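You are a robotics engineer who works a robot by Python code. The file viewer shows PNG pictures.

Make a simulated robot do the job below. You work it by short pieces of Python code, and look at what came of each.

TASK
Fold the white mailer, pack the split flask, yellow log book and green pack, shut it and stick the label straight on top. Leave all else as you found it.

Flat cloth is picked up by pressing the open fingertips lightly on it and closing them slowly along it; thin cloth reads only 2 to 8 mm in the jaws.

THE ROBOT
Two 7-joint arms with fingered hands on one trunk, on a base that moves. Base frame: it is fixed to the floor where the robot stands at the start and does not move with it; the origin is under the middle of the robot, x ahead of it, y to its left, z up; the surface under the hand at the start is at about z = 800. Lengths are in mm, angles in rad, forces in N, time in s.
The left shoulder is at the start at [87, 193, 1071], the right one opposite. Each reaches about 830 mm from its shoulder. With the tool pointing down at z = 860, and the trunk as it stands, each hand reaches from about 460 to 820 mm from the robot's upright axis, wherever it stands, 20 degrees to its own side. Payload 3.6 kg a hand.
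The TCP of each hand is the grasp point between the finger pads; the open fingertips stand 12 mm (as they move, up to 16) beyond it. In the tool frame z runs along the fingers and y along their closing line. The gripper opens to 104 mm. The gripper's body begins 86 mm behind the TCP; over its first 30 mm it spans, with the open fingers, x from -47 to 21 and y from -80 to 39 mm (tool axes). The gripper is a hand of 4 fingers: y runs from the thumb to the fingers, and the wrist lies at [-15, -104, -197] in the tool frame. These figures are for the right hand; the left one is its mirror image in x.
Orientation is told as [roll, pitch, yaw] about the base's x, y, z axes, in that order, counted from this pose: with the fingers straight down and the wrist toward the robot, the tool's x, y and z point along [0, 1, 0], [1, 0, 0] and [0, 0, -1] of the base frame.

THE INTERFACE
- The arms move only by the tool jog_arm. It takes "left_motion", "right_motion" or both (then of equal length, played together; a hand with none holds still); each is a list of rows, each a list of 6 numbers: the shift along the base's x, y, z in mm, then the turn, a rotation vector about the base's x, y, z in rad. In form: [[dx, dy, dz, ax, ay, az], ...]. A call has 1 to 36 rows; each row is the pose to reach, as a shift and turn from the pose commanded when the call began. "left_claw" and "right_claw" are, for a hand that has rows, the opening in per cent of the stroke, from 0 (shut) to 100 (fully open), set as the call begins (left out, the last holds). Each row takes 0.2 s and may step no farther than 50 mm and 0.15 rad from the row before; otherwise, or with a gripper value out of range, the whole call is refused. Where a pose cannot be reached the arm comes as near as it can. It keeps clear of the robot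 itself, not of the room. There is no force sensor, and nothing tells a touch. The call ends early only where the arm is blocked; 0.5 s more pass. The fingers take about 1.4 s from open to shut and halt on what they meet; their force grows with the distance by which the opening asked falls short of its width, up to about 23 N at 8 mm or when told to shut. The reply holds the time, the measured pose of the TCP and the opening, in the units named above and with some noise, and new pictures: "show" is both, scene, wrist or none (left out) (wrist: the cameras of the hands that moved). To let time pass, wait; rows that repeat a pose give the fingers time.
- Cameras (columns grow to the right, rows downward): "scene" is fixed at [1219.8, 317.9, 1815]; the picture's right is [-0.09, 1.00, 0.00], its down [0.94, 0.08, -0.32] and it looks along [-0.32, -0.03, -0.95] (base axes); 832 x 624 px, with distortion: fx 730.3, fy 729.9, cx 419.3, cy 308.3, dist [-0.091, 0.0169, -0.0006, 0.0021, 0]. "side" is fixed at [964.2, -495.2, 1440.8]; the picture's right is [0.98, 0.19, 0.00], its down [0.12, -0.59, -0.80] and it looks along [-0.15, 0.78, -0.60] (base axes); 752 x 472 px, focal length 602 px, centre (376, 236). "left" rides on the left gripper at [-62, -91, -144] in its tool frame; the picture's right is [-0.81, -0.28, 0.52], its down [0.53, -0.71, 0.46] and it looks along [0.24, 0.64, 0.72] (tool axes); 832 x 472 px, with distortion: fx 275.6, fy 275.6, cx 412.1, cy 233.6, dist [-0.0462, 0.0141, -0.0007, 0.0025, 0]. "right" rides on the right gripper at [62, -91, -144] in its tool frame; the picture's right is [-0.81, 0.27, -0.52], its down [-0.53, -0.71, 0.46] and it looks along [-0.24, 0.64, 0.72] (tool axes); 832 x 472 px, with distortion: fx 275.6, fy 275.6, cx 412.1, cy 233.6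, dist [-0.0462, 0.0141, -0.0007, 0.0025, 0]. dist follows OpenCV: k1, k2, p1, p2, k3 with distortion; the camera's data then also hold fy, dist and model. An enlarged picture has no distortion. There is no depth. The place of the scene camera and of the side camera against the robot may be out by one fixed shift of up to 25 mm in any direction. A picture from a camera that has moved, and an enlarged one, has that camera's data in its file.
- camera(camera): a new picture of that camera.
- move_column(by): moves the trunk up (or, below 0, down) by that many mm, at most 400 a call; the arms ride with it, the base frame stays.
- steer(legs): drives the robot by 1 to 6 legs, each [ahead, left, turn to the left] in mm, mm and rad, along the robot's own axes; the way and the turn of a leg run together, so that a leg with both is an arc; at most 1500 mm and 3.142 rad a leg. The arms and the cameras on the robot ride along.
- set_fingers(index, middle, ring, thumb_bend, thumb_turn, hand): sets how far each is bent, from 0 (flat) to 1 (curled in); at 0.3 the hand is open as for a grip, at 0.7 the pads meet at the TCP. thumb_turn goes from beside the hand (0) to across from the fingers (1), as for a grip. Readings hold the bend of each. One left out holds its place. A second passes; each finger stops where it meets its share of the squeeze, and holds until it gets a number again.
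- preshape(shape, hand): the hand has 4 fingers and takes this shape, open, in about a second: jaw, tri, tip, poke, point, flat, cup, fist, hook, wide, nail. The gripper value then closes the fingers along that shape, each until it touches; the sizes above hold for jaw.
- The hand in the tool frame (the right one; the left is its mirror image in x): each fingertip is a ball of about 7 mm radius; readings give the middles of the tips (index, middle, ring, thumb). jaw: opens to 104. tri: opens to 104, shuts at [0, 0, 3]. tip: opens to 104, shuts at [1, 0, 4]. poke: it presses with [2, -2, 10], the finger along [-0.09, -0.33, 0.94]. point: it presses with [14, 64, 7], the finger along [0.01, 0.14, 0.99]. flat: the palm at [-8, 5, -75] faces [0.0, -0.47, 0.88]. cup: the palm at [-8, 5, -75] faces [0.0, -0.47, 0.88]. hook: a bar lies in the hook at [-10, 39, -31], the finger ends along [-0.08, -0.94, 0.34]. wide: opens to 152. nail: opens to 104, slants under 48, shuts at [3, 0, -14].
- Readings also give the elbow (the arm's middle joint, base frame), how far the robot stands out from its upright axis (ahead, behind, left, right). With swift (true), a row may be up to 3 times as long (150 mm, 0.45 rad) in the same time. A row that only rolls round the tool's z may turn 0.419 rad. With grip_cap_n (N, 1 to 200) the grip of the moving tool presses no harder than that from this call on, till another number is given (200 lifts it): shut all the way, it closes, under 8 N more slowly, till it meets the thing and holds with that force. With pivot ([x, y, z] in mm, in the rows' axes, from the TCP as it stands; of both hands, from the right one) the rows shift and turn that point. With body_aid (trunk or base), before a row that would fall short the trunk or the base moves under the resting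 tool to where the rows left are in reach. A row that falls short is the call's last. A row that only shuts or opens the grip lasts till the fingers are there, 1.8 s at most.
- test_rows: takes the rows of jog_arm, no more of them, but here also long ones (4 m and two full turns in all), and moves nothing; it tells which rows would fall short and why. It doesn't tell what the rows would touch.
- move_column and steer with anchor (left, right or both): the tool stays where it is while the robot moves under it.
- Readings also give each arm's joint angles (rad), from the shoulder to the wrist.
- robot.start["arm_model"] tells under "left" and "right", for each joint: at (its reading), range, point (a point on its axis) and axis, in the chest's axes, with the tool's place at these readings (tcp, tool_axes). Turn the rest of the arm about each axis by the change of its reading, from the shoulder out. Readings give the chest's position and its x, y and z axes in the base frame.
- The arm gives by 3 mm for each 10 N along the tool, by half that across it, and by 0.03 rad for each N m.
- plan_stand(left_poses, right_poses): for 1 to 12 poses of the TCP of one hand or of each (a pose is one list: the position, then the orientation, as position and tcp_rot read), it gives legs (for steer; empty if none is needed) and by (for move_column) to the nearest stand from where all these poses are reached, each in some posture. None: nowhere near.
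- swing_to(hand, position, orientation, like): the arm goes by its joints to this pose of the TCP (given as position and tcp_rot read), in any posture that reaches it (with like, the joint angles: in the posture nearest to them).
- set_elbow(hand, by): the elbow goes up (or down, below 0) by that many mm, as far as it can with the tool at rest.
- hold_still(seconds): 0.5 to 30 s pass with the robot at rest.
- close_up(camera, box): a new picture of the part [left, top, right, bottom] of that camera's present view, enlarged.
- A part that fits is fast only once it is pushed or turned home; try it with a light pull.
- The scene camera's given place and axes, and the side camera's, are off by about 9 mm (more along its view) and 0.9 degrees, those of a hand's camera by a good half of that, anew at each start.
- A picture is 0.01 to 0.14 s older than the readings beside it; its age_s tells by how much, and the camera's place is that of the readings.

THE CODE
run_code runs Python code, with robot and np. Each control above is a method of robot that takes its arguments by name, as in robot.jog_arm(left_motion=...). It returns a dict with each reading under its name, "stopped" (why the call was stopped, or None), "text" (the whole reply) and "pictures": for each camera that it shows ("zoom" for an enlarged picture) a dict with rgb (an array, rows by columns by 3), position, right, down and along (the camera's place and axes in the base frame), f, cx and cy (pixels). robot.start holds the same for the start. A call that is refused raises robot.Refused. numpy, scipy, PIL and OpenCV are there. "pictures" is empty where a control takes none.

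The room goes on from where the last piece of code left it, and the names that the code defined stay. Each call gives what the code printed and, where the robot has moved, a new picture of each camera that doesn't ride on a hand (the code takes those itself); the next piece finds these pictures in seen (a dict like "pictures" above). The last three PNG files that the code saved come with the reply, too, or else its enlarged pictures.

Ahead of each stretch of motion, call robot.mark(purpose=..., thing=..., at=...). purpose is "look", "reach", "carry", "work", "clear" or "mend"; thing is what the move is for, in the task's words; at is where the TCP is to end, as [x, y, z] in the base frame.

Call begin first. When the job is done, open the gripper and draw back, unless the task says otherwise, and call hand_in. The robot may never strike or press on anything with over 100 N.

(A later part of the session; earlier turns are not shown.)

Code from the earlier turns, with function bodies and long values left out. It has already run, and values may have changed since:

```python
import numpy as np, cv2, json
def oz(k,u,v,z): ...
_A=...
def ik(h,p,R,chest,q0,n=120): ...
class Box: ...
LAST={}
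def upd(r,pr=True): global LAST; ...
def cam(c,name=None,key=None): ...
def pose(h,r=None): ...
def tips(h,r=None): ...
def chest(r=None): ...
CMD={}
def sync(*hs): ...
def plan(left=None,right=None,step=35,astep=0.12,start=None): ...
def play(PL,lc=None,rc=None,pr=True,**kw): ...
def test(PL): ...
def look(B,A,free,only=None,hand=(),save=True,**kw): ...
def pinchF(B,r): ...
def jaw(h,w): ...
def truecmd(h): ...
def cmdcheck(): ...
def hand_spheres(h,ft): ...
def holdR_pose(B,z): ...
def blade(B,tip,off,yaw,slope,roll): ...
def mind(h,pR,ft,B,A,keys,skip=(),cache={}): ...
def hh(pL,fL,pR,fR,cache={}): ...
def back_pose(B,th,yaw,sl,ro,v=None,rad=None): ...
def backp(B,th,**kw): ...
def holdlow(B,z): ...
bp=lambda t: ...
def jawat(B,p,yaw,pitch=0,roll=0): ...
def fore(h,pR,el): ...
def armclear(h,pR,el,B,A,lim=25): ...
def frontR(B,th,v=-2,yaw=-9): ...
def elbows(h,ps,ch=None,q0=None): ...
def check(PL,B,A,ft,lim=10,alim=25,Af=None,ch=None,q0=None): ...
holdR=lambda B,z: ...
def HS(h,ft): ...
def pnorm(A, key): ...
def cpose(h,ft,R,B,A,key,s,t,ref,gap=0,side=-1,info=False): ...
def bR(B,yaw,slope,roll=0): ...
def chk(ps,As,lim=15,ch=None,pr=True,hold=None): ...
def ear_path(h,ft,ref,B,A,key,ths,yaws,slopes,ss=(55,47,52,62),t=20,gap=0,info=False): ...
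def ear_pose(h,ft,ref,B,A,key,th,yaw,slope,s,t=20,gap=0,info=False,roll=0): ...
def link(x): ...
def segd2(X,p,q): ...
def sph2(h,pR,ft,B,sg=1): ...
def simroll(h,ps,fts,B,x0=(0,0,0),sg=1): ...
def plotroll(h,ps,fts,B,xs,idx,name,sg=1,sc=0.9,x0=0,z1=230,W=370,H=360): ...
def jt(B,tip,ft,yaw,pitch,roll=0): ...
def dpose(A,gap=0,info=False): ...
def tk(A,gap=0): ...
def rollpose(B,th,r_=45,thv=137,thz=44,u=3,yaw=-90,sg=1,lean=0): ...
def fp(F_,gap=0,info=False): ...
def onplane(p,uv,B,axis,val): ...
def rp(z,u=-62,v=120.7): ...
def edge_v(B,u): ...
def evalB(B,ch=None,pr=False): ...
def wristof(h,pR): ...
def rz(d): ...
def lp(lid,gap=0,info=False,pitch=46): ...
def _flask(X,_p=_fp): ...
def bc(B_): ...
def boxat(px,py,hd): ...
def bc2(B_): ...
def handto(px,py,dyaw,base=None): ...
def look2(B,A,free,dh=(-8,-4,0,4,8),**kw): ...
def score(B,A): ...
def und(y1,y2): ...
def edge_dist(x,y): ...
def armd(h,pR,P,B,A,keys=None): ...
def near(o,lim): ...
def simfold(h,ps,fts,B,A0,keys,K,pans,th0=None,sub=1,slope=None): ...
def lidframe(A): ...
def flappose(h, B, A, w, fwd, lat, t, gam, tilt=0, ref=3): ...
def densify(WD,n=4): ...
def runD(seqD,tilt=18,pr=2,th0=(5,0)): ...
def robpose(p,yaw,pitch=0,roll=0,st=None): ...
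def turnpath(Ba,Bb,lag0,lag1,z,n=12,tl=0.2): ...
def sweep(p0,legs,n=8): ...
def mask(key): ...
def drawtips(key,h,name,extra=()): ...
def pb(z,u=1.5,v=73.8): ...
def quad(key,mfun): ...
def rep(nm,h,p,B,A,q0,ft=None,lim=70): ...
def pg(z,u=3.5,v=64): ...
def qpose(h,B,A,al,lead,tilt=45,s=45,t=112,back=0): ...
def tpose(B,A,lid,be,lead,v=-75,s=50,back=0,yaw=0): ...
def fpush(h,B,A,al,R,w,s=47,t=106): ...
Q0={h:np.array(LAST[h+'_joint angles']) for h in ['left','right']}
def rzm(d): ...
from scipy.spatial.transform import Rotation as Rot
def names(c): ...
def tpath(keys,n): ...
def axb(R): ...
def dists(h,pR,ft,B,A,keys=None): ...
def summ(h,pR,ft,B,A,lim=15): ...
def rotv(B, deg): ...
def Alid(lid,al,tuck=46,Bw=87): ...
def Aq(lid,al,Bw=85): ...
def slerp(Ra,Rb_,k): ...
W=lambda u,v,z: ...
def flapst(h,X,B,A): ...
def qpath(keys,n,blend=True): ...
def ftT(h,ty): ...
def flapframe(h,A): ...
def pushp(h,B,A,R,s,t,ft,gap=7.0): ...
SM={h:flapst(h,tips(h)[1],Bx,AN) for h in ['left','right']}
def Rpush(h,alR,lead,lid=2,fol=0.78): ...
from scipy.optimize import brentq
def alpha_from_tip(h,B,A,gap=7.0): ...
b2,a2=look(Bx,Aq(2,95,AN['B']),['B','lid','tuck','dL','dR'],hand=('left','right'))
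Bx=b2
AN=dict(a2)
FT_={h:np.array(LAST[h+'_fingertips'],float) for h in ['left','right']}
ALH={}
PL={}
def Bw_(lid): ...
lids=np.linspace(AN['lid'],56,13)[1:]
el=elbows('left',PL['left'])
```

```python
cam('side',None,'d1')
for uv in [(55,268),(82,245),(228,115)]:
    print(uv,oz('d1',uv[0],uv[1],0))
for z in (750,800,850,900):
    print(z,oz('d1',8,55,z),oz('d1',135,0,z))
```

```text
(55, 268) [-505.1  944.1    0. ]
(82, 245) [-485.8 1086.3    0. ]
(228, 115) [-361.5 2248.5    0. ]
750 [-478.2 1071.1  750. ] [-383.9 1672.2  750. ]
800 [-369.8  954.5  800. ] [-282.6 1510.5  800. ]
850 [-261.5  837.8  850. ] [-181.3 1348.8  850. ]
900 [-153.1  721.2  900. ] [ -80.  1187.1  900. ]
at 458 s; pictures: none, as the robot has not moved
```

```python
robot.mark(purpose='work',thing='white mailer (lid with dust flaps)',at=[float(x) for x in PL['left'][-1][0]])
play(PL)
print(LAST['left_fingertips'],LAST['right_fingertips'])
A_=Aq(54,97,88); A_['dL']=101
b2,a2=look(Bx,A_,['B','lid','tuck','dL','dR'],hand=('right','left'))
for h in ['left','right']: print(h,alpha_from_tip(h,b2,a2),[flapst(h,t_,b2,a2).round(1) for t_ in tips(h)])
```

```text
t 460.8 rows 12
  left [873.8 600.8 934.7] err [-1.8  1.6  0.8] [0.3 0.  0.1] w 32.2 bend [0.71, 0.71, 0.71, 0.52, 1.0] q [0.6, 0.8, -0.5, 2.02, -0.57, -0.41, 3.0] el [837.5, 1106.9, 931.5]
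  right [661.3 512.5 937.7] err [-1.6  0.3 -0.5] [0.2 0.  0.6] w 29.7 bend [0.71, 0.71, 0.71, 0.52, 1.0] q [0.8, 0.54, -1.02, 2.15, -0.92, -1.31, 3.0] el [252.4, 663.2, 887.4]
[[-2.8, 4.7, 2.6], [11.2, 5.8, 2.6], [27.4, 4.3, -0.2], [5.0, -41.7, 2.7]] [[4.7, 1.1, 3.1], [-13.1, 3.2, 3.3], [-26.8, 2.1, 0.1], [-5.1, -42.3, 3.1]]
box [780.1 532.1 802.3] -67.9 tilt [0. 0.] {'F': 87.0, 'eFL': 90, 'B': 86.8, 'eBL': 90, 'eBR': 90, 'eFR': 90, 'lid': 51.7, 'dL': 102.3, 'dR': 89.5, 'tuck': 63.8, 'oL': 87.2, 'iL': 180, 'bL': 76, 'oR': 89.8, 'iR': 179.8, 'bR': 80} cost 37 n 518
left (101.16332408292932, array([ 41.6, 107.9,  -8.3])) [array([ 30.9, 117.1,  -7.6]), array([ 41.4, 107.9,  -9.1]), array([ 55.9, 100.3, -11.1]), array([ 59.7, 138.6,  22.8])]
right (98.9000713613058, array([ 40. , 108.4,  -8.6])) [array([ 27.8, 120.6,  -2.5]), array([ 40.9, 108.4,  -2. ]), array([ 53.6, 102.3,  -1.7]), array([ 50.1, 139. ,  31.3])]
at 461 s; pictures: scene, side, a.png, b.png, c.png
```

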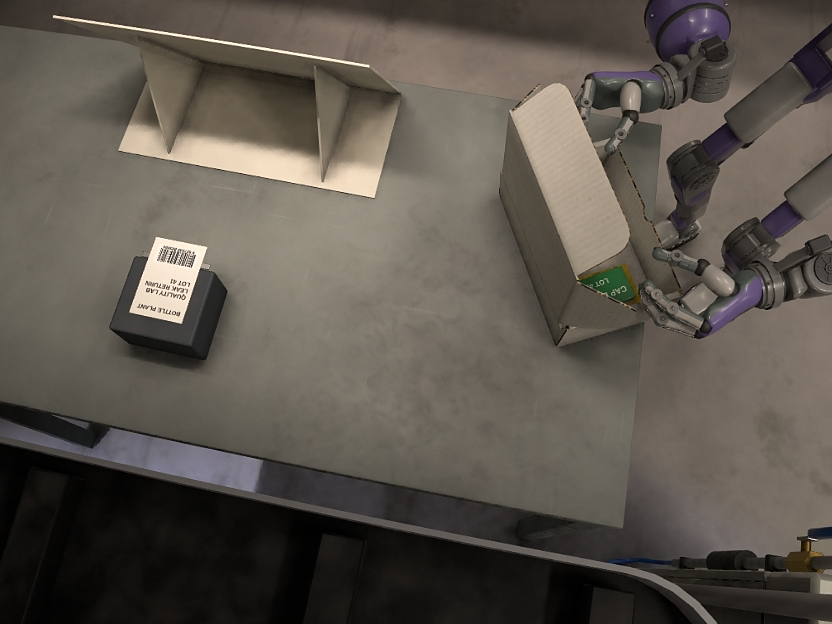

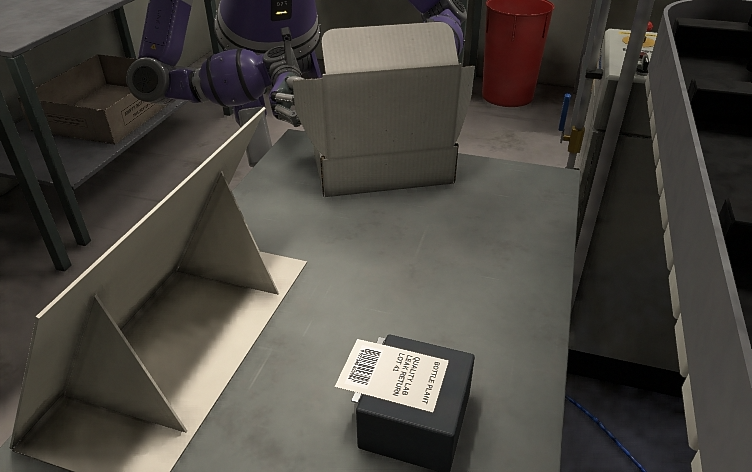

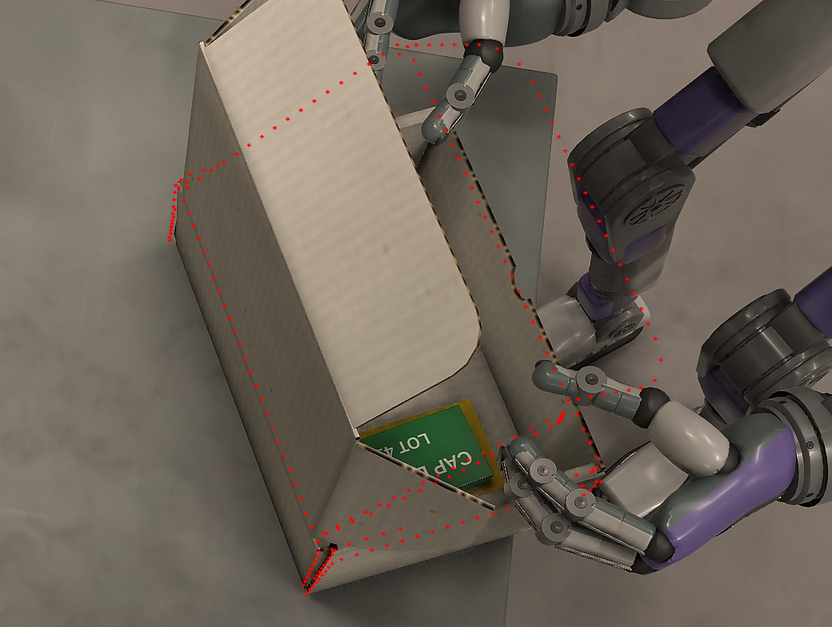

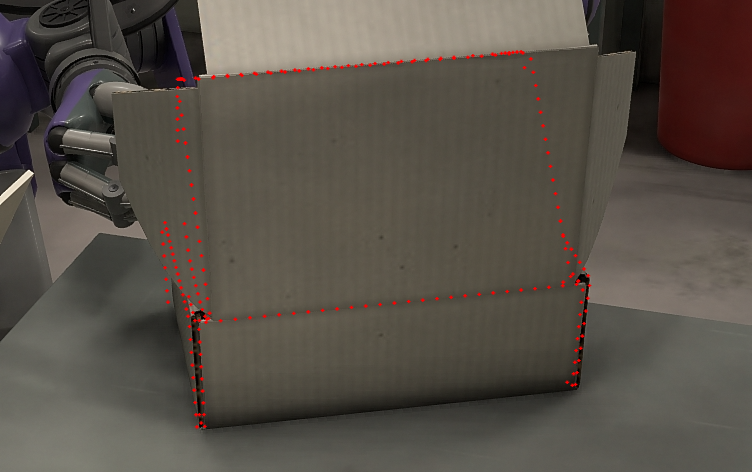

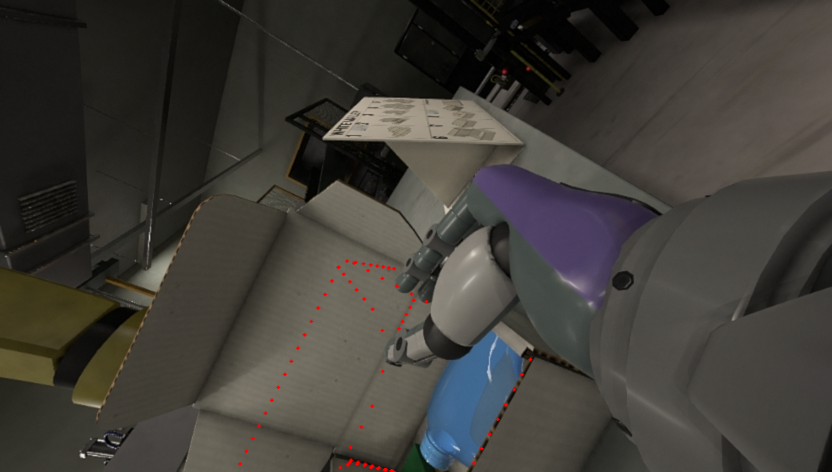

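```python
A_=Aq(3,50,85)
b2,a2=look(Box(782,531,-68,802.3),A_,['B','lid','tuck','dL','dR'],hand=('right','left'))
b2,a2=look(b2,a2,['B','lid','tuck','dL','dR'],hand=('left','right'))
```

```text
box [780.9 533.7 802.3] -68.47 tilt [0. 0.] {'F': 87.0, 'eFL': 90, 'B': 85.9, 'eBL': 90, 'eBR': 90, 'eFR': 90, 'lid': 1.2, 'dL': 52.0, 'dR': 51.9, 'tuck': 48.8, 'oL': 87.2, 'iL': 180, 'bL': 76, 'oR': 89.8, 'iR': 179.8, 'bR': 80} cost 64 n 746
box [780.8 533.5 802.3] -68.45 tilt [0. 0.] {'F': 87.0, 'eFL': 90, 'B': 86.0, 'eBL': 90, 'eBR': 90, 'eFR': 90, 'lid': 1.1, 'dL': 51.9, 'dR': 52.1, 'tuck': 48.7, 'oL': 87.2, 'iL': 180, 'bL': 76, 'oR': 89.8, 'iR': 179.8, 'bR': 80} cost 63 n 746
at 461 s; pictures: a.png, b.png, c.png
```

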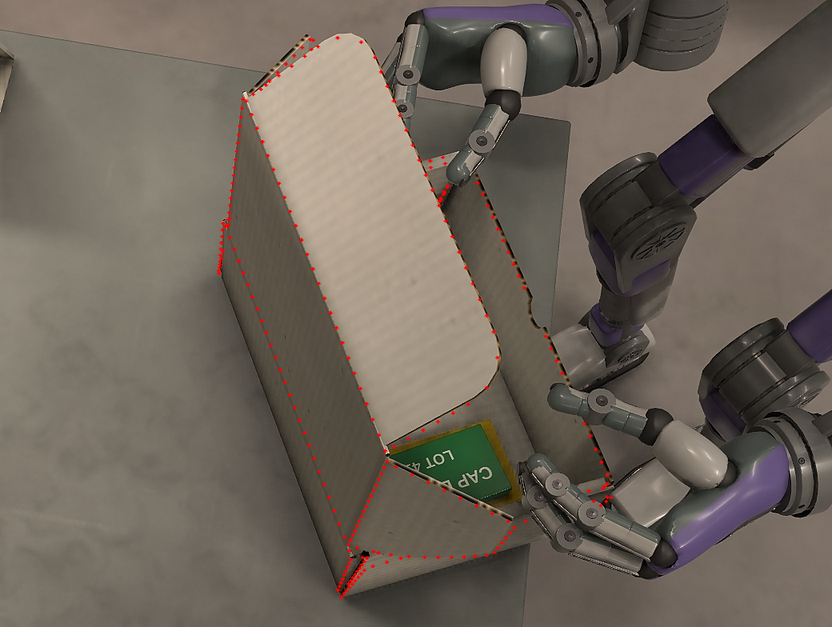

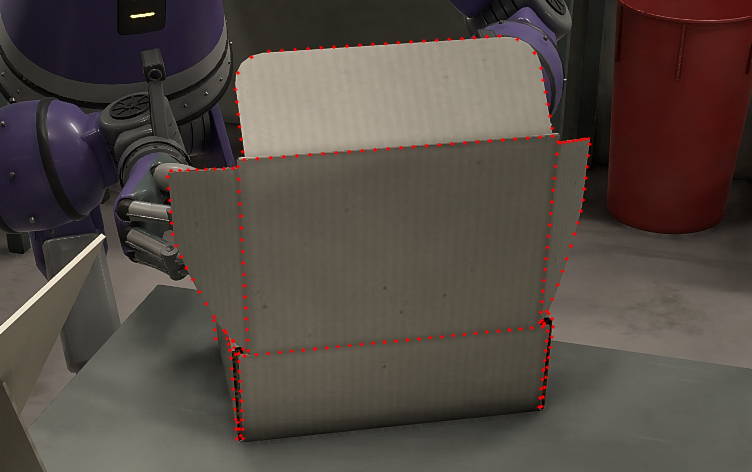

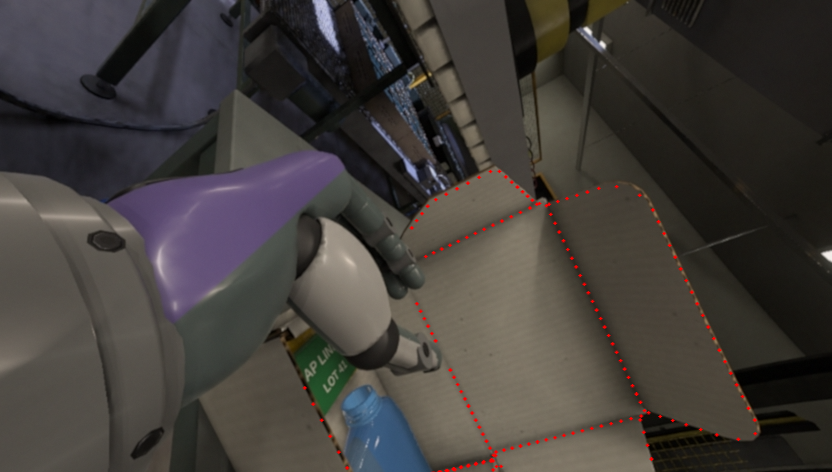

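```python
Bx=b2; AN=dict(a2); AN['tuck']=48
JP={h:jaw(h,0) for h in ['left','right']}
for h in JP:
    JP[h][:3,1]=[5.5,5.5,5]; JP[h][3,1]=-7.5
for tilt in (40,50,58):
  for lead in (-12,-20,-26):
    for lid in (1,48):
        A_=Aq(lid,91,86); ps_={h:qpose(h,Bx,A_,91,lead,tilt,42,124,0) for h in JP}
        qs={h:ik(h,*ps_[h],chest(),Q0[h]) for h in JP}
        print(tilt,lead,lid,summ('right',ps_['right'],JP['right'],Bx,A_,14),'| hh %.0f'%hh(ps_['left'],JP['left'],ps_['right'],JP['right']),[ (round(qs[h][1]),qs[h][0].round(1).tolist()) for h in ['right','left']])
```

```text
40 -12 1 dR:middle_tip -6; dR:index3 1; dR:thumb_tip -3 | hh 11 [(36, [1.9, 0.3, -1.4, 1.8, 0.6, -2.0, 3.0]), (0, [1.8, 0.7, -1.2, 1.9, 0.5, -1.7, 2.6])]
40 -12 48 dR:middle_tip -6; dR:index3 1; dR:thumb_tip -3 | hh 11 [(0, [1.1, 0.2, -1.3, 1.8, -1.1, -2.0, 3.0]), (0, [0.5, 0.4, -0.5, 2.0, -1.0, -0.9, 2.9])]
40 -20 1 dR:middle_tip -6; dR:index3 1; dR:thumb_tip -3 | hh 72 [(14, [1.9, 0.4, -1.3, 1.9, 0.5, -2.0, 3.0]), (0, [1.8, 0.7, -1.2, 1.9, 0.6, -1.5, 2.5])]
40 -20 48 dR:middle_tip -6; dR:index3 1; dR:thumb_tip -3 | hh 72 [(0, [1.0, 0.3, -1.3, 1.9, -1.1, -1.9, 3.0]), (0, [0.5, 0.4, -0.4, 2.1, -0.9, -0.7, 2.8])]
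40 -26 1 dR:middle_tip -7; dR:index3 1; dR:thumb3 -3 | hh 118 [(0, [1.8, 0.5, -1.3, 1.9, 0.5, -2.0, 3.0]), (0, [1.8, 0.8, -1.2, 1.9, 0.7, -1.4, 2.5])]
40 -26 48 dR:middle_tip -7; dR:index3 1; dR:thumb3 -3 | hh 118 [(0, [1.0, 0.4, -1.3, 2.0, -1.1, -1.7, 3.0]), (0, [0.5, 0.4, -0.3, 2.0, -0.8, -0.5, 2.8])]
50 -12 1 dR:middle_tip -6; dR:index3 1; dR:thumb_tip -3 | hh 12 [(17, [2.0, 0.3, -1.5, 1.7, 0.9, -2.0, 3.0]), (0, [1.9, 0.6, -1.3, 1.8, 0.7, -1.7, 2.5])]
50 -12 48 dR:middle_tip -6; dR:index3 1; dR:thumb_tip -3 | hh 12 [(0, [1.0, 0.2, -1.2, 1.9, -1.0, -2.0, 2.8]), (0, [0.7, 0.6, -0.7, 2.1, -0.7, -1.2, 2.8])]
50 -20 1 dR:middle_tip -6; dR:index3 1; dR:thumb_tip -3 | hh 72 [(4, [2.0, 0.4, -1.3, 1.8, 0.8, -2.0, 3.0]), (0, [2.0, 0.7, -1.3, 1.8, 0.8, -1.6, 2.5])]
50 -20 48 dR:middle_tip -6; dR:index3 1; dR:thumb_tip -3 | hh 72 [(0, [1.2, 0.3, -1.4, 2.0, -0.8, -2.0, 2.9]), (0, [0.7, 0.7, -0.6, 2.2, -0.6, -1.0, 2.8])]
50 -26 1 dR:middle_tip -7; dR:index3 1; dR:thumb3 -3 | hh 119 [(0, [1.9, 0.5, -1.3, 1.8, 0.8, -1.9, 3.0]), (0, [2.0, 0.8, -1.3, 1.8, 0.9, -1.4, 2.4])]
50 -26 48 dR:middle_tip -7; dR:index3 1; dR:thumb3 -3 | hh 119 [(0, [1.2, 0.4, -1.4, 2.1, -0.8, -1.9, 3.0]), (0, [0.6, 0.7, -0.6, 2.2, -0.5, -0.8, 2.8])]
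58 -12 1 dR:middle_tip -6; dR:index3 1; dR:thumb_tip -3 | hh 13 [(3, [2.1, 0.3, -1.5, 1.6, 1.1, -2.0, 3.0]), (0, [2.1, 0.6, -1.4, 1.6, 0.9, -1.7, 2.5])]
58 -12 48 dR:middle_tip -6; dR:index3 1; dR:thumb_tip -3 | hh 13 [(0, [1.0, 0.1, -1.1, 2.0, -1.0, -2.0, 2.7]), (0, [0.9, 0.7, -0.9, 2.2, -0.5, -1.4, 2.7])]
58 -20 1 dR:middle_tip -6; dR:index3 1; dR:thumb_tip -3 | hh 73 [(0, [2.1, 0.4, -1.4, 1.7, 1.0, -1.9, 3.0]), (0, [2.1, 0.6, -1.4, 1.6, 1.0, -1.6, 2.4])]
58 -20 48 dR:middle_tip -6; dR:index3 1; dR:thumb_tip -3 | hh 73 [(0, [1.1, 0.3, -1.2, 2.1, -0.8, -2.0, 2.8]), (0, [0.9, 0.8, -0.8, 2.2, -0.4, -1.2, 2.7])]
58 -26 1 dR:middle_tip -7; dR:index3 1; dR:thumb3 -3 | hh 120 [(0, [2.1, 0.5, -1.4, 1.7, 1.0, -1.9, 3.0]), (0, [2.1, 0.7, -1.4, 1.6, 1.1, -1.5, 2.4])]
58 -26 48 dR:middle_tip -7; dR:index3 1; dR:thumb3 -3 | hh 120 [(0, [1.2, 0.4, -1.4, 2.1, -0.6, -2.0, 3.0]), (0, [0.8, 0.9, -0.7, 2.2, -0.3, -1.0, 2.7])]
at 461 s; pictures: none, as the robot has not moved
```

```python
QN={h:np.array(LAST[h+'_joint angles']) for h in JP}
print({h:np.round(np.array([j['range'] for j in robot.start['arm_model'][h]['joints']]) if 'joints' in robot.start['arm_model'][h] else 0,2).tolist() for h in JP} if False else '')
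print({k:(v if k in('lo','hi','rg','range') else '') for k,v in _A['right'].items()})
chN=chest()
for dh in (0,6,12):
  B_=Box(Bx.o[0],Bx.o[1],Bx.hd+dh,802.3)
  for (t0,t1,lead) in ((50,50,-22),(52,42,-22),(45,45,-22)):
    s=''
    for h in ['right','left']:
        q=Q0[h]
        for lid in (1,14,28,42,54):
            tilt=t0+(t1-t0)*lid/54
            p_=qpose(h,B_,Aq(lid,90,86),90,lead,tilt,38,125,0)
            q,e,an,P=ik(h,*p_,chN,q)
            if lid in(1,28,54): s+=' %s(%.0f|%.2f %.2f)'%(h[0],e,q[5],q[6])
    print(dh,t0,t1,s)
for tilt in (40,45,50,55):
    for be in (48,60,70,80):
        A_=Aq(54,90,86); A_['tuck']=be
        print(tilt,be,summ('right',qpose('right',Bx,A_,90,-22,tilt,38,125,0),JP['right'],Bx,A_,20).replace('dR:','_'))
```

```text
{'at': '', 'pt': '', 'ax': '', 'tcp': '', 'T': '', 'rg': array([[-1.2,  3. ],
       [-0.4,  2.6],
       [-2.6,  2.6],
       [ 0. ,  2.5],
       [-2.9,  2.9],
       [-2. ,  2. ],
       [-3. ,  3. ]])}
0 50 50  r(0|-1.96 3.00) r(0|-2.01 2.48) r(0|-1.76 2.91) l(0|-1.49 2.44) l(0|-1.34 2.71) l(0|-0.78 2.88)
0 52 42  r(0|-1.94 3.00) r(0|-2.01 2.58) r(0|-1.63 3.00) l(0|-1.50 2.42) l(0|-1.31 2.73) l(0|-0.43 2.94)
0 45 45  r(0|-1.99 3.00) r(0|-2.01 2.63) r(0|-1.75 3.00) l(0|-1.47 2.48) l(0|-1.28 2.72) l(0|-0.57 2.90)
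6 50 50  r(0|-1.84 2.92) r(2|-2.01 3.00) r(0|-1.72 3.00) l(0|-1.60 2.54) l(0|-1.51 2.75) l(0|-0.99 2.92)
6 52 42  r(0|-1.83 2.91) r(0|-2.00 3.00) r(0|-1.38 3.00) l(0|-1.61 2.53) l(0|-1.48 2.77) l(0|-0.65 3.00)
6 45 45  r(0|-1.86 2.93) r(0|-1.99 3.00) r(0|-1.56 3.00) l(0|-1.59 2.57) l(0|-1.46 2.76) l(0|-0.78 2.95)
12 50 50  r(0|-1.72 2.82) r(0|-1.86 2.99) r(0|-1.53 3.00) l(0|-1.72 2.63) l(0|-1.68 2.81) l(0|-1.24 2.97)
12 52 42  r(0|-1.71 2.81) r(0|-1.85 3.00) r(0|-1.13 3.00) l(0|-1.72 2.63) l(0|-1.66 2.82) l(0|-0.82 3.00)
12 45 45  r(0|-1.74 2.85) r(0|-1.84 2.98) r(0|-1.34 3.00) l(0|-1.72 2.65) l(0|-1.63 2.80) l(0|-1.05 3.00)
40 48 F:palm 16; eFR:ring_tip 18; eFR:ring3 16; eFR:palm 16; lid:index_tip 20; _middle_tip -7; _index3 1; _thumb_tip -3; oR:ring_tip 15; oR:ring3 13; oR:palm 16; bR:ring_tip 13; bR:ring3 12; bR:palm 19; iR:ring_tip 13; iR:ring3 13
40 60 F:palm 16; eFR:ring_tip 18; eFR:ring3 16; eFR:palm 16; lid:index_tip 20; _middle_tip -7; _index3 1; _thumb_tip -3; oR:ring_tip 15; oR:ring3 13; oR:palm 16; bR:ring_tip 13; bR:ring3 12; bR:palm 19; iR:ring_tip 13; iR:ring3 13
40 70 F:palm 16; eFR:ring_tip 18; eFR:ring3 16; eFR:palm 16; lid:index_tip 20; tuck:thumb1 10; _middle_tip -7; _index3 1; _thumb_tip -3; oR:ring_tip 15; oR:ring3 13; oR:palm 16; bR:ring_tip 13; bR:ring3 12; bR:palm 19; iR:ring_tip 13; iR:ring3 13
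40 80 F:palm 16; eFR:ring_tip 18; eFR:ring3 16; eFR:palm 16; lid:index_tip 20; tuck:thumb1 1; _middle_tip -7; _index3 1; _thumb_tip -3; oR:ring_tip 15; oR:ring3 13; oR:palm 16; bR:ring_tip 13; bR:ring3 12; bR:palm 19; iR:ring_tip 13; iR:ring3 13
45 48 eFR:ring_tip 17; eFR:ring3 16; lid:index_tip 20; _middle_tip -7; _index3 1; _thumb_tip -3; oR:ring_tip 15; oR:ring3 12; bR:ring_tip 12; bR:ring3 12; iR:ring_tip 12; iR:ring3 12
45 60 eFR:ring_tip 17; eFR:ring3 16; lid:index_tip 20; tuck:thumb1 16; _middle_tip -7; _index3 1; _thumb_tip -3; oR:ring_tip 15; oR:ring3 12; bR:ring_tip 12; bR:ring3 12; iR:ring_tip 12; iR:ring3 12
45 70 eFR:ring_tip 17; eFR:ring3 16; lid:index_tip 20; tuck:thumb1 5; _middle_tip -7; _index3 1; _thumb_tip -3; oR:ring_tip 15; oR:ring3 12; bR:ring_tip 12; bR:ring3 12; iR:ring_tip 12; iR:ring3 12
45 80 eFR:ring_tip 17; eFR:ring3 16; lid:index_tip 20; tuck:thumb1 -3; _middle_tip -7; _index3 1; _thumb_tip -3; oR:ring_tip 15; oR:ring3 12; bR:ring_tip 12; bR:ring3 12; iR:ring_tip 12; iR:ring3 12
50 48 eFR:ring_tip 16; eFR:ring3 15; lid:index_tip 20; _middle_tip -7; _index3 1; _thumb_tip -3; oR:ring_tip 14; oR:ring3 12; bR:ring_tip 12; bR:ring3 12; iR:ring_tip 12; iR:ring3 12
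50 60 eFR:ring_tip 16; eFR:ring3 15; lid:index_tip 20; tuck:thumb1 10; _middle_tip -7; _index3 1; _thumb_tip -3; oR:ring_tip 14; oR:ring3 12; bR:ring_tip 12; bR:ring3 12; iR:ring_tip 12; iR:ring3 12
50 70 eFR:ring_tip 16; eFR:ring3 15; lid:index_tip 20; tuck:thumb1 -0; _middle_tip -7; _index3 1; _thumb_tip -3; oR:ring_tip 14; oR:ring3 12; bR:ring_tip 12; bR:ring3 12; iR:ring_tip 12; iR:ring3 12
50 80 eFR:ring_tip 16; eFR:ring3 15; lid:index_tip 20; tuck:thumb1 -7; _middle_tip -7; _index3 1; _thumb_tip -3; oR:ring_tip 14; oR:ring3 12; bR:ring_tip 12; bR:ring3 12; iR:ring_tip 12; iR:ring3 12
55 48 eFR:ring_tip 16; eFR:ring3 16; lid:index_tip 20; tuck:thumb1 17; _middle_tip -7; _index3 1; _thumb_tip -3; oR:ring_tip 14; oR:ring3 12; bR:ring_tip 12; bR:ring3 12; iR:ring_tip 12; iR:ring3 12
55 60 eFR:ring_tip 16; eFR:ring3 16; lid:index_tip 20; tuck:thumb1 4; _middle_tip -7; _index3 1; _thumb_tip -3; oR:ring_tip 14; oR:ring3 12; bR:ring_tip 12; bR:ring3 12; iR:ring_tip 12; iR:ring3 12
55 70 eFR:ring_tip 16; eFR:ring3 16; lid:index_tip 20; tuck:thumb1 -5; _middle_tip -7; _index3 1; _thumb_tip -3; oR:ring_tip 14; oR:ring3 12; bR:ring_tip 12; bR:ring3 12; iR:ring_tip 12; iR:ring3 12
55 80 eFR:ring_tip 16; eFR:ring3 16; lid:index_tip 20; tuck:thumb2 -10; _middle_tip -7; _index3 1; _thumb_tip -3; oR:ring_tip 14; oR:ring3 12; bR:ring_tip 12; bR:ring3 12; iR:ring_tip 12; iR:ring3 12
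at 461 s; pictures: none, as the robot has not moved
```

```python
sync()
SQ,TQ=38,125
Qa={h:qpose(h,Bx,AN,52,4,45,SQ,TQ,50) for h in JP}
WP={}
for h,sg in (('left',1),('right',-1)):
    p_,R_=CMD[h]; print(h,Bx.b(p_).round(),Bx.b(Qa[h][0]).round(),np.degrees(Rot.from_matrix(Qa[h][1]@R_.T).magnitude()))
    WP[h]=[(Bx.w(-38,sg*132,185),slerp(R_,Qa[h][1],0.35)),(Bx.w(-8,sg*152,236),slerp(R_,Qa[h][1],0.8)),Qa[h]]
PL=plan(left=WP['left'],right=WP['right'],step=30,astep=0.11)
for i in range(len(PL['left'])):
    print(i,[ (Bx.b(PL[h][i][0]).round().tolist(),summ(h,PL[h][i],jaw(h,28),Bx,AN,16)) for h in JP],round(hh(PL['left'][i],jaw('left',28),PL['right'][i],jaw('right',28))))
for h in JP:
    print(h,summ(h,CMD[h],jaw(h,28),Bx,AN,16),'|',summ(h,qpose(h,Bx,AN,52,4,45,SQ,TQ,0),jaw(h,28),Bx,AN,16))
_=test(PL)
```

```text
left [-28. 111. 132.] [ 37. 159. 244.] 49.7049932352353
right [ -24. -119.  135.] [  37. -159.  244.] 49.556429068416286
0 [([-32.0, 119.0, 151.0], ''), ([-29.0, -124.0, 153.0], '')] 190
1 [([-35.0, 126.0, 170.0], ''), ([-34.0, -128.0, 171.0], '')] 202
2 [([-36.0, 133.0, 188.0], ''), ([-36.0, -133.0, 188.0], '')] 213
3 [([-28.0, 139.0, 202.0], ''), ([-28.0, -139.0, 202.0], '')] 224
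4 [([-20.0, 144.0, 216.0], ''), ([-20.0, -144.0, 216.0], '')] 217
5 [([-11.0, 150.0, 230.0], ''), ([-11.0, -150.0, 230.0], '')] 204
6 [([9.0, 155.0, 239.0], ''), ([9.0, -155.0, 239.0], '')] 187
7 [([37.0, 159.0, 244.0], ''), ([37.0, -159.0, 244.0], '')] 170
left oL:ring_tip 12; oL:ring3 9; bL:ring_tip 9; bL:ring3 9; iL:ring_tip 9; iL:ring3 10 | dL:index_tip 11; dL:thumb_tip 11
right oR:ring_tip 15; bR:ring_tip 15 | dR:index_tip 11; dR:thumb_tip 11
every row is in reach
left fingertips at the last pose, as now bent (base frame): [[947.0, 551.0, 1045.0], [949.0, 561.0, 1036.0], [952.0, 574.0, 1027.0], [903.0, 568.0, 1039.0]]
right fingertips at the last pose, as now bent (base frame): [[651.0, 436.0, 1047.0], [639.0, 441.0, 1035.0], [629.0, 449.0, 1027.0], [669.0, 476.0, 1039.0]]
at 461 s; pictures: scene, side
```

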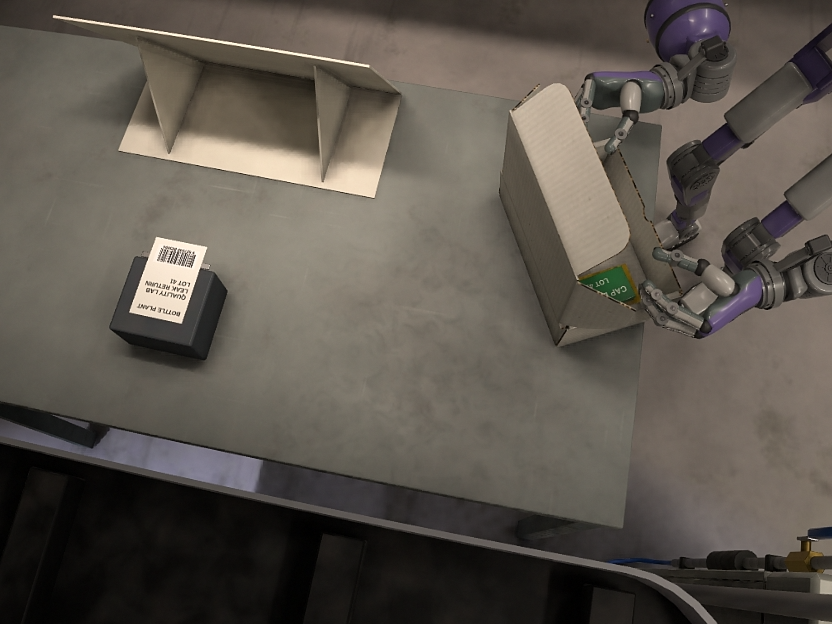

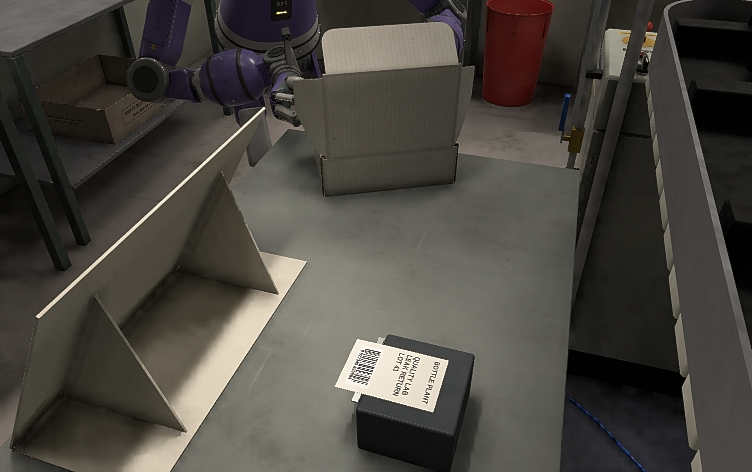

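```python
Qb={h:qpose(h,Bx,AN,52,4,45,SQ,TQ,0) for h in JP}
PL2={h:PL[h]+[(Qa[h][0]+(Qb[h][0]-Qa[h][0])*k,Qb[h][1]) for k in (0.4,0.75,1.0)] for h in JP}
robot.mark(purpose='mend',thing='white mailer (dust flaps)',at=[float(x) for x in Qb['left'][0]])
play(PL2,lc=28,rc=28)
print(LAST['left_fingertips'],LAST['right_fingertips'])
b2,a2=look(Bx,AN,['B','lid','tuck','dL','dR'],hand=('left','right'))
for h in JP: print(h,[flapst(h,t_,b2,a2).round(1) for t_ in tips(h)])
```

```text
t 463.4 rows 11
  left [ 932.5  524.3 1010.1] err [ 0.7 -1.   0.7] [-0.3 -0.  -0.2] w 28.4 bend [0.59, 0.58, 0.59, 0.59, 1.0] q [1.58, 0.78, -0.94, 1.85, 0.54, -1.28, 1.89] el [923.5, 961.3, 1057.5]
  right [ 676.2  422.6 1009.8] err [-0.  -1.7  0.4] [-0.2 -0.1  0. ] w 29.8 bend [0.59, 0.59, 0.59, 0.59, 1.0] q [1.15, 0.0, -0.44, 2.0, -0.46, -1.87, 1.56] el [438.2, 650.4, 918.7]
[[-5.8, 20.7, 3.9], [10.9, 21.6, 4.2], [26.7, 22.2, 0.6], [0.3, -22.9, 2.7]] [[6.1, 21.0, 4.1], [-11.5, 22.3, 3.7], [-26.9, 22.2, -0.1], [-0.3, -23.4, 2.9]]
box [781.5 534.1 802.3] -68.72 tilt [0. 0.] {'F': 87.0, 'eFL': 90, 'B': 85.2, 'eBL': 90, 'eBR': 90, 'eFR': 90, 'lid': 2.0, 'dL': 53.2, 'dR': 51.0, 'tuck': 48.7, 'oL': 87.2, 'iL': 180, 'bL': 76, 'oR': 89.8, 'iR': 179.8, 'bR': 80} cost 53 n 646
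left [array([ 31.6, 128.2, -21.4]), array([ 43.2, 116.2, -22.6]), array([ 56.9, 107.5, -23.2]), array([ 35.4, 122.6,  22.1])]
right [array([ 31.4, 128.1, -22.7]), array([ 44.2, 116. , -23.8]), array([ 57.8, 107.7, -23.3]), array([ 34.1, 122.2,  21.7])]
at 463 s; pictures: scene, side, a.png, b.png, c.png
```

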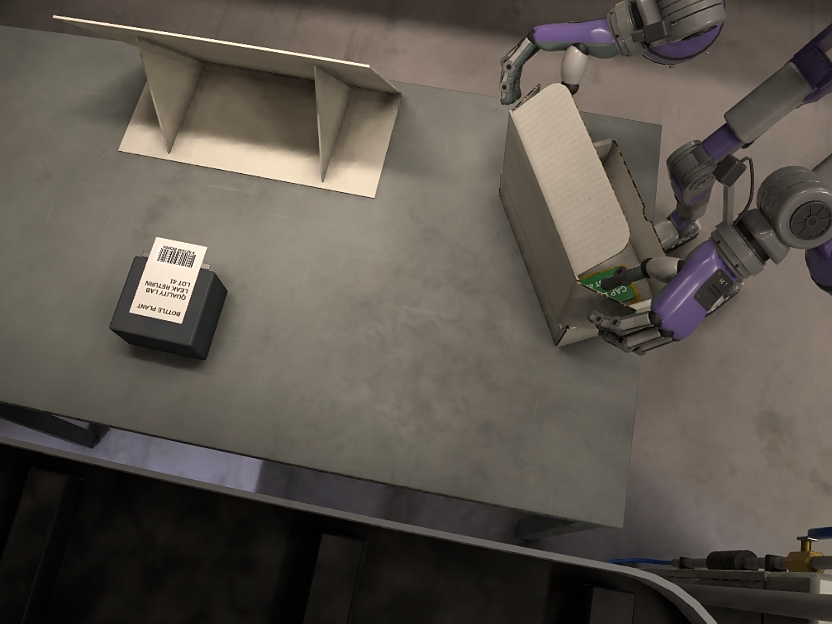

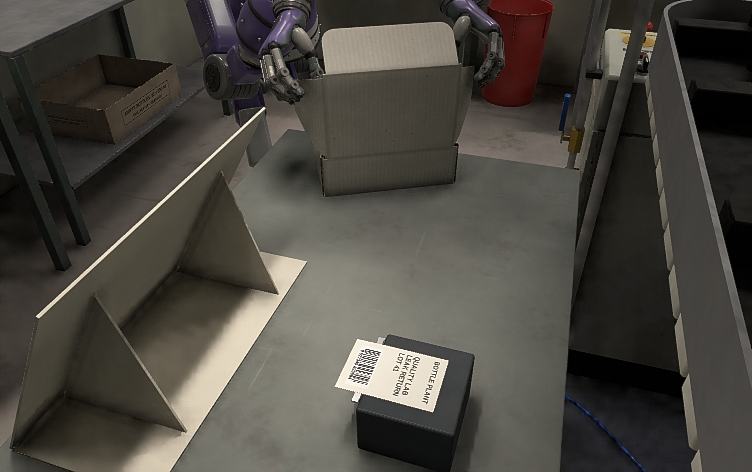

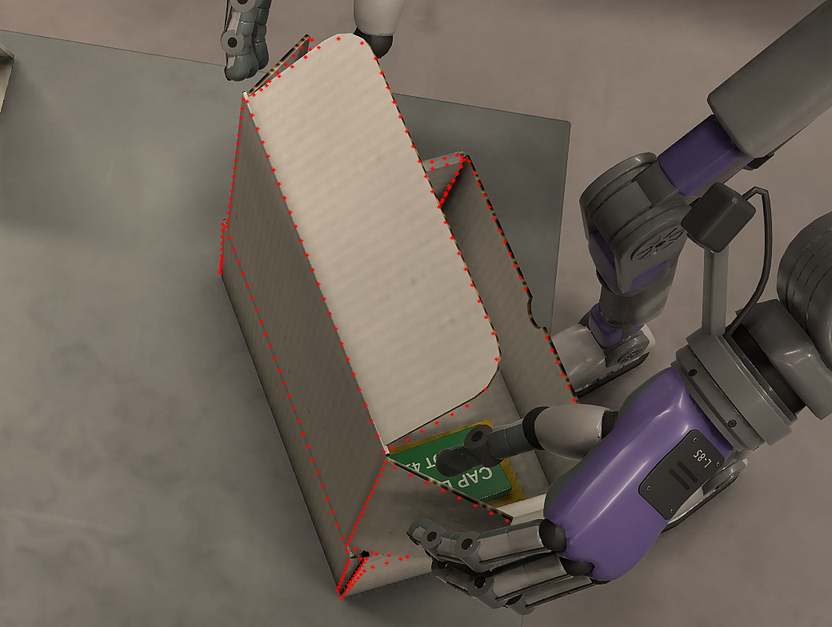

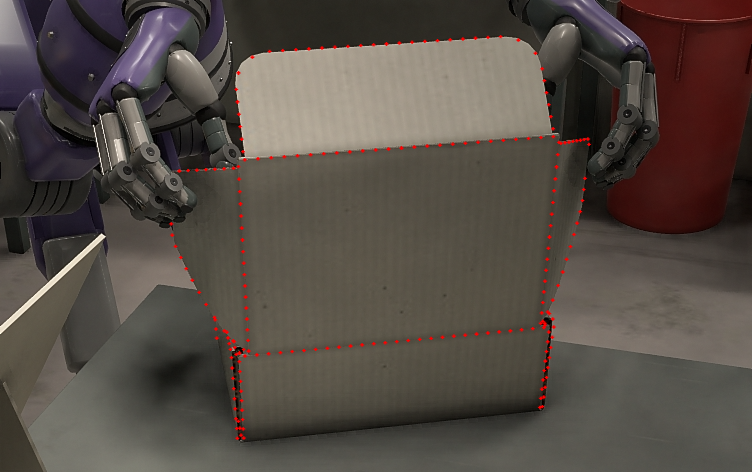

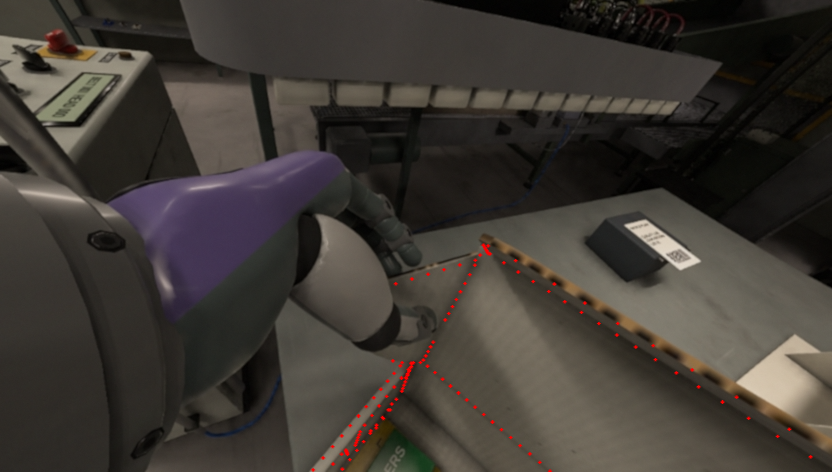

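```python
play({h:[CMD[h]] for h in JP},lc=0,rc=0)
print(LAST['left_fingertips'],LAST['right_fingertips'])
Bx=Box(781.2,533.8,-68.6,802.3); AN=dict(a2); AN['B']=85.6; AN['lid']=1.6; AN['dL']=AN['dR']=52.5
ST={h:flapst(h,pose(h)[0],Bx,AN) for h in JP}; print(ST)
def qseq(keys,ns):
    # keys: (alpha_cmd, hand angle, lid, B, dh)
    K=np.array(keys,float); ts=[0]
    for i,n in enumerate(ns): ts+=list(np.linspace(i,i+1,n+1)[1:])
    out={}
    for h in JP:
        ps=[]
        for t_ in ts:
            al,ha,lid,Bw,dh=[np.interp(t_,np.arange(len(K)),K[:,j]) for j in range(5)]
            B_=Box(Bx.o[0],Bx.o[1],Bx.hd+dh,802.3)
            ps.append(qpose(h,B_,Aq(lid,al,Bw),al,ha-al,45,ST[h][0],ST[h][1],0))
        dp=CMD[h][0]-ps[0][0]; dr=Rot.from_matrix(CMD[h][1]@ps[0][1].T).as_rotvec()
        out[h]=[]
        for i,p_ in enumerate(ps[1:]):
            k=max(0,1-(i+1)/4)
            out[h].append((p_[0]+dp*k,Rot.from_rotvec(dr*k).as_matrix()@p_[1]))
    return out
PLq=qseq([(52.5,56,1.6,85.6,0),(96,69,3,85.6,10),(95,69,53,87,10)],[8,12])
_=test(PLq)
for h in JP:
    el=elbows(h,PLq[h]); print(h,[ (e_[0].round().tolist(),e_[1].round(1).tolist(),round(e_[2])) for e_ in el[1::3]])
```

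```text
t 465.5 rows 1
  left [ 932.   522.5 1010.4] err [ 0.2 -2.8  1. ] [-0.5  0.  -0.4] w 0.0 bend [0.7, 0.71, 0.71, 0.69, 1.0] q [1.58, 0.78, -0.94, 1.85, 0.54, -1.28, 1.88] el [923.5, 961.3, 1057.5]
  right [ 676.5  423.4 1009.9] err [ 0.3 -0.9  0.5] [-0.4 -0.1  0.1] w 0.2 bend [0.71, 0.71, 0.7, 0.7, 1.0] q [1.15, 0.0, -0.44, 2.0, -0.46, -1.86, 1.56] el [438.3, 651.4, 918.3]
[[-6.1, 2.9, 3.7], [10.0, 2.0, 3.5], [28.0, 1.1, 0.9], [-1.2, -9.3, 3.4]] [[3.8, 5.2, 3.1], [-9.8, 5.7, 2.7], [-27.7, 5.6, 1.1], [0.1, -6.8, 2.8]]
{'left': array([ 35.8, 126.1,  -0.6]), 'right': array([ 37.4, 125.6,  -1.3])}
every row is in reach
left fingertips at the last pose, as now bent (base frame): [[862.0, 617.0, 942.0], [861.0, 615.0, 926.0], [859.0, 615.0, 908.0], [850.0, 615.0, 937.0]]
right fingertips at the last pose, as now bent (base frame): [[668.0, 500.0, 939.0], [669.0, 498.0, 925.0], [669.0, 500.0, 907.0], [676.0, 509.0, 935.0]]
left [([919.0, 948.0, 1053.0], [1.6, 0.7, -0.9, 1.9, 0.5, -1.5, 2.0], 0), ([911.0, 929.0, 1046.0], [1.6, 0.7, -0.9, 1.9, 0.5, -1.7, 2.3], 0), ([897.0, 912.0, 1029.0], [1.5, 0.6, -0.8, 1.9, 0.4, -1.8, 2.5], 0), ([882.0, 954.0, 979.0], [1.3, 0.6, -0.8, 2.1, 0.1, -1.7, 2.5], 0), ([855.0, 1003.0, 934.0], [1.0, 0.6, -0.7, 2.3, -0.2, -1.5, 2.6], 0), ([801.0, 1052.0, 890.0], [0.7, 0.6, -0.6, 2.2, -0.6, -1.2, 2.7], 0), ([673.0, 1076.0, 847.0], [0.4, 0.2, -0.3, 2.1, -1.1, -0.7, 2.8], 0)]
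right [([458.0, 660.0, 925.0], [1.2, -0.1, -0.4, 1.9, -0.5, -1.9, 1.6], 0), ([478.0, 668.0, 933.0], [1.2, -0.2, -0.4, 1.9, -0.5, -1.9, 1.7], 0), ([488.0, 672.0, 937.0], [1.2, -0.2, -0.3, 1.8, -0.5, -1.9, 1.9], 0), ([433.0, 688.0, 895.0], [1.0, -0.1, -0.5, 2.1, -0.5, -1.8, 2.0], 0), ([371.0, 703.0, 868.0], [0.8, 0.1, -0.7, 2.2, -0.7, -1.6, 2.3], 0), ([325.0, 747.0, 849.0], [0.6, 0.1, -0.7, 2.1, -0.9, -1.3, 2.5], 0), ([326.0, 845.0, 842.0], [0.4, -0.0, -0.5, 2.0, -1.5, -0.8, 2.9], 0)]
at 465 s; pictures: scene, side
```

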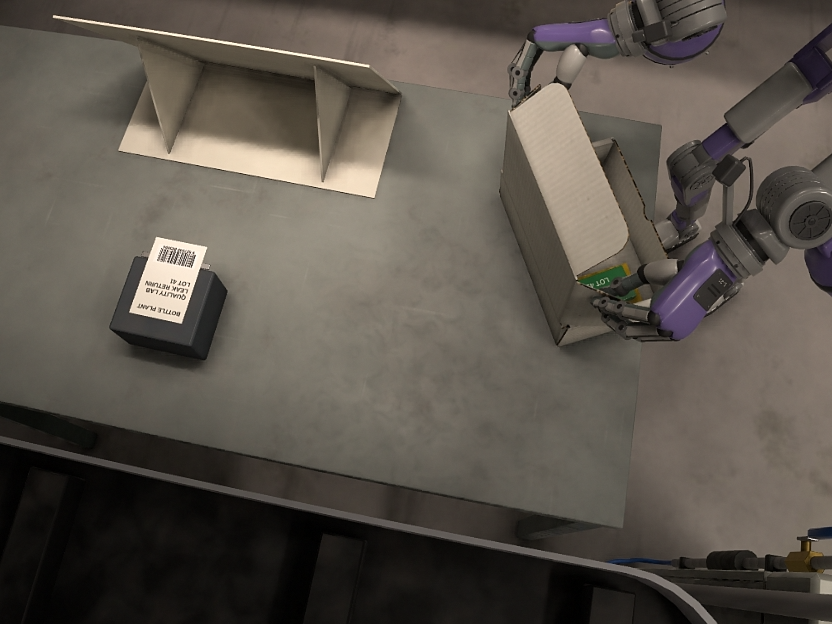

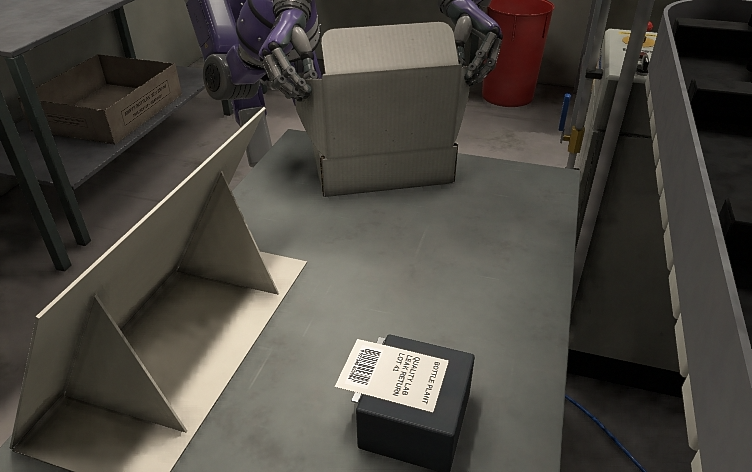

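```python
robot.mark(purpose='work',thing='white mailer (dust flaps)',at=[float(x) for x in PLq['left'][7][0]])
play({h:PLq[h][:8] for h in JP})
print(LAST['left_fingertips'],LAST['right_fingertips'])
b2,a2=look(Box(Bx.o[0],Bx.o[1],Bx.hd+9,802.3),Aq(2,90,85.6),['B','lid','tuck','dL','dR'],hand=('left','right'))
for h in JP: print(h,flapst(h,pose(h)[0],b2,a2).round(1),[flapst(h,t_,b2,a2).round(1) for t_ in tips(h)],b2.b(pose(h)[0]).round(1))
```

```text
t 467.6 rows 8
  left [ 908.2  545.8 1010.9] err [4.3 1.4 0.9] [ 0.6 -1.2  1. ] w 0.0 bend [0.7, 0.7, 0.71, 0.68, 1.0] q [1.56, 0.6, -0.87, 1.91, 0.45, -1.81, 2.49] el [900.9, 912.2, 1033.2]
  right [ 711.9  428.6 1010.4] err [-3.1 -2.4  0.9] [-0.8  1.1 -1. ] w 1.4 bend [0.71, 0.7, 0.7, 0.7, 1.0] q [1.27, -0.04, -0.46, 1.83, -0.33, -1.99, 2.02] el [465.9, 637.0, 947.6]
[[-6.1, 2.9, 3.7], [11.1, 4.6, 5.4], [28.3, 2.6, 0.9], [0.6, -10.5, 2.7]] [[9.2, 5.2, 2.9], [-9.9, 7.7, 2.9], [-27.5, 5.9, -0.2], [1.2, -8.1, 3.3]]
box [782.1 531.2 802.3] -58.66 tilt [0. 0.] {'F': 87.0, 'eFL': 90, 'B': 85.6, 'eBL': 90, 'eBR': 90, 'eFR': 90, 'lid': 3.8, 'dL': 95.1, 'dR': 94.2, 'tuck': 47.1, 'oL': 87.2, 'iL': 180, 'bL': 76, 'oR': 89.8, 'iR': 179.8, 'bR': 80} cost 43 n 491
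left [ 35.2 127.5  -4.5] [array([ 27.7, 128.5,  -5.6]), array([ 38.4, 114.8,  -6.3]), array([ 54.1, 106.3,  -6.2]), array([ 37. , 128.5,   6.2])] [ 53.1 115.3 208.6]
right [ 37.4 127.   -2. ] [array([ 27.6, 130. ,  -5.8]), array([ 40.5, 115.8,  -7.7]), array([ 55.6, 106.1,  -7. ]), array([ 36.7, 128.1,   6.7])] [  51.1 -113.3  208.1]
at 468 s; pictures: scene, side, a.png, b.png, c.png
```

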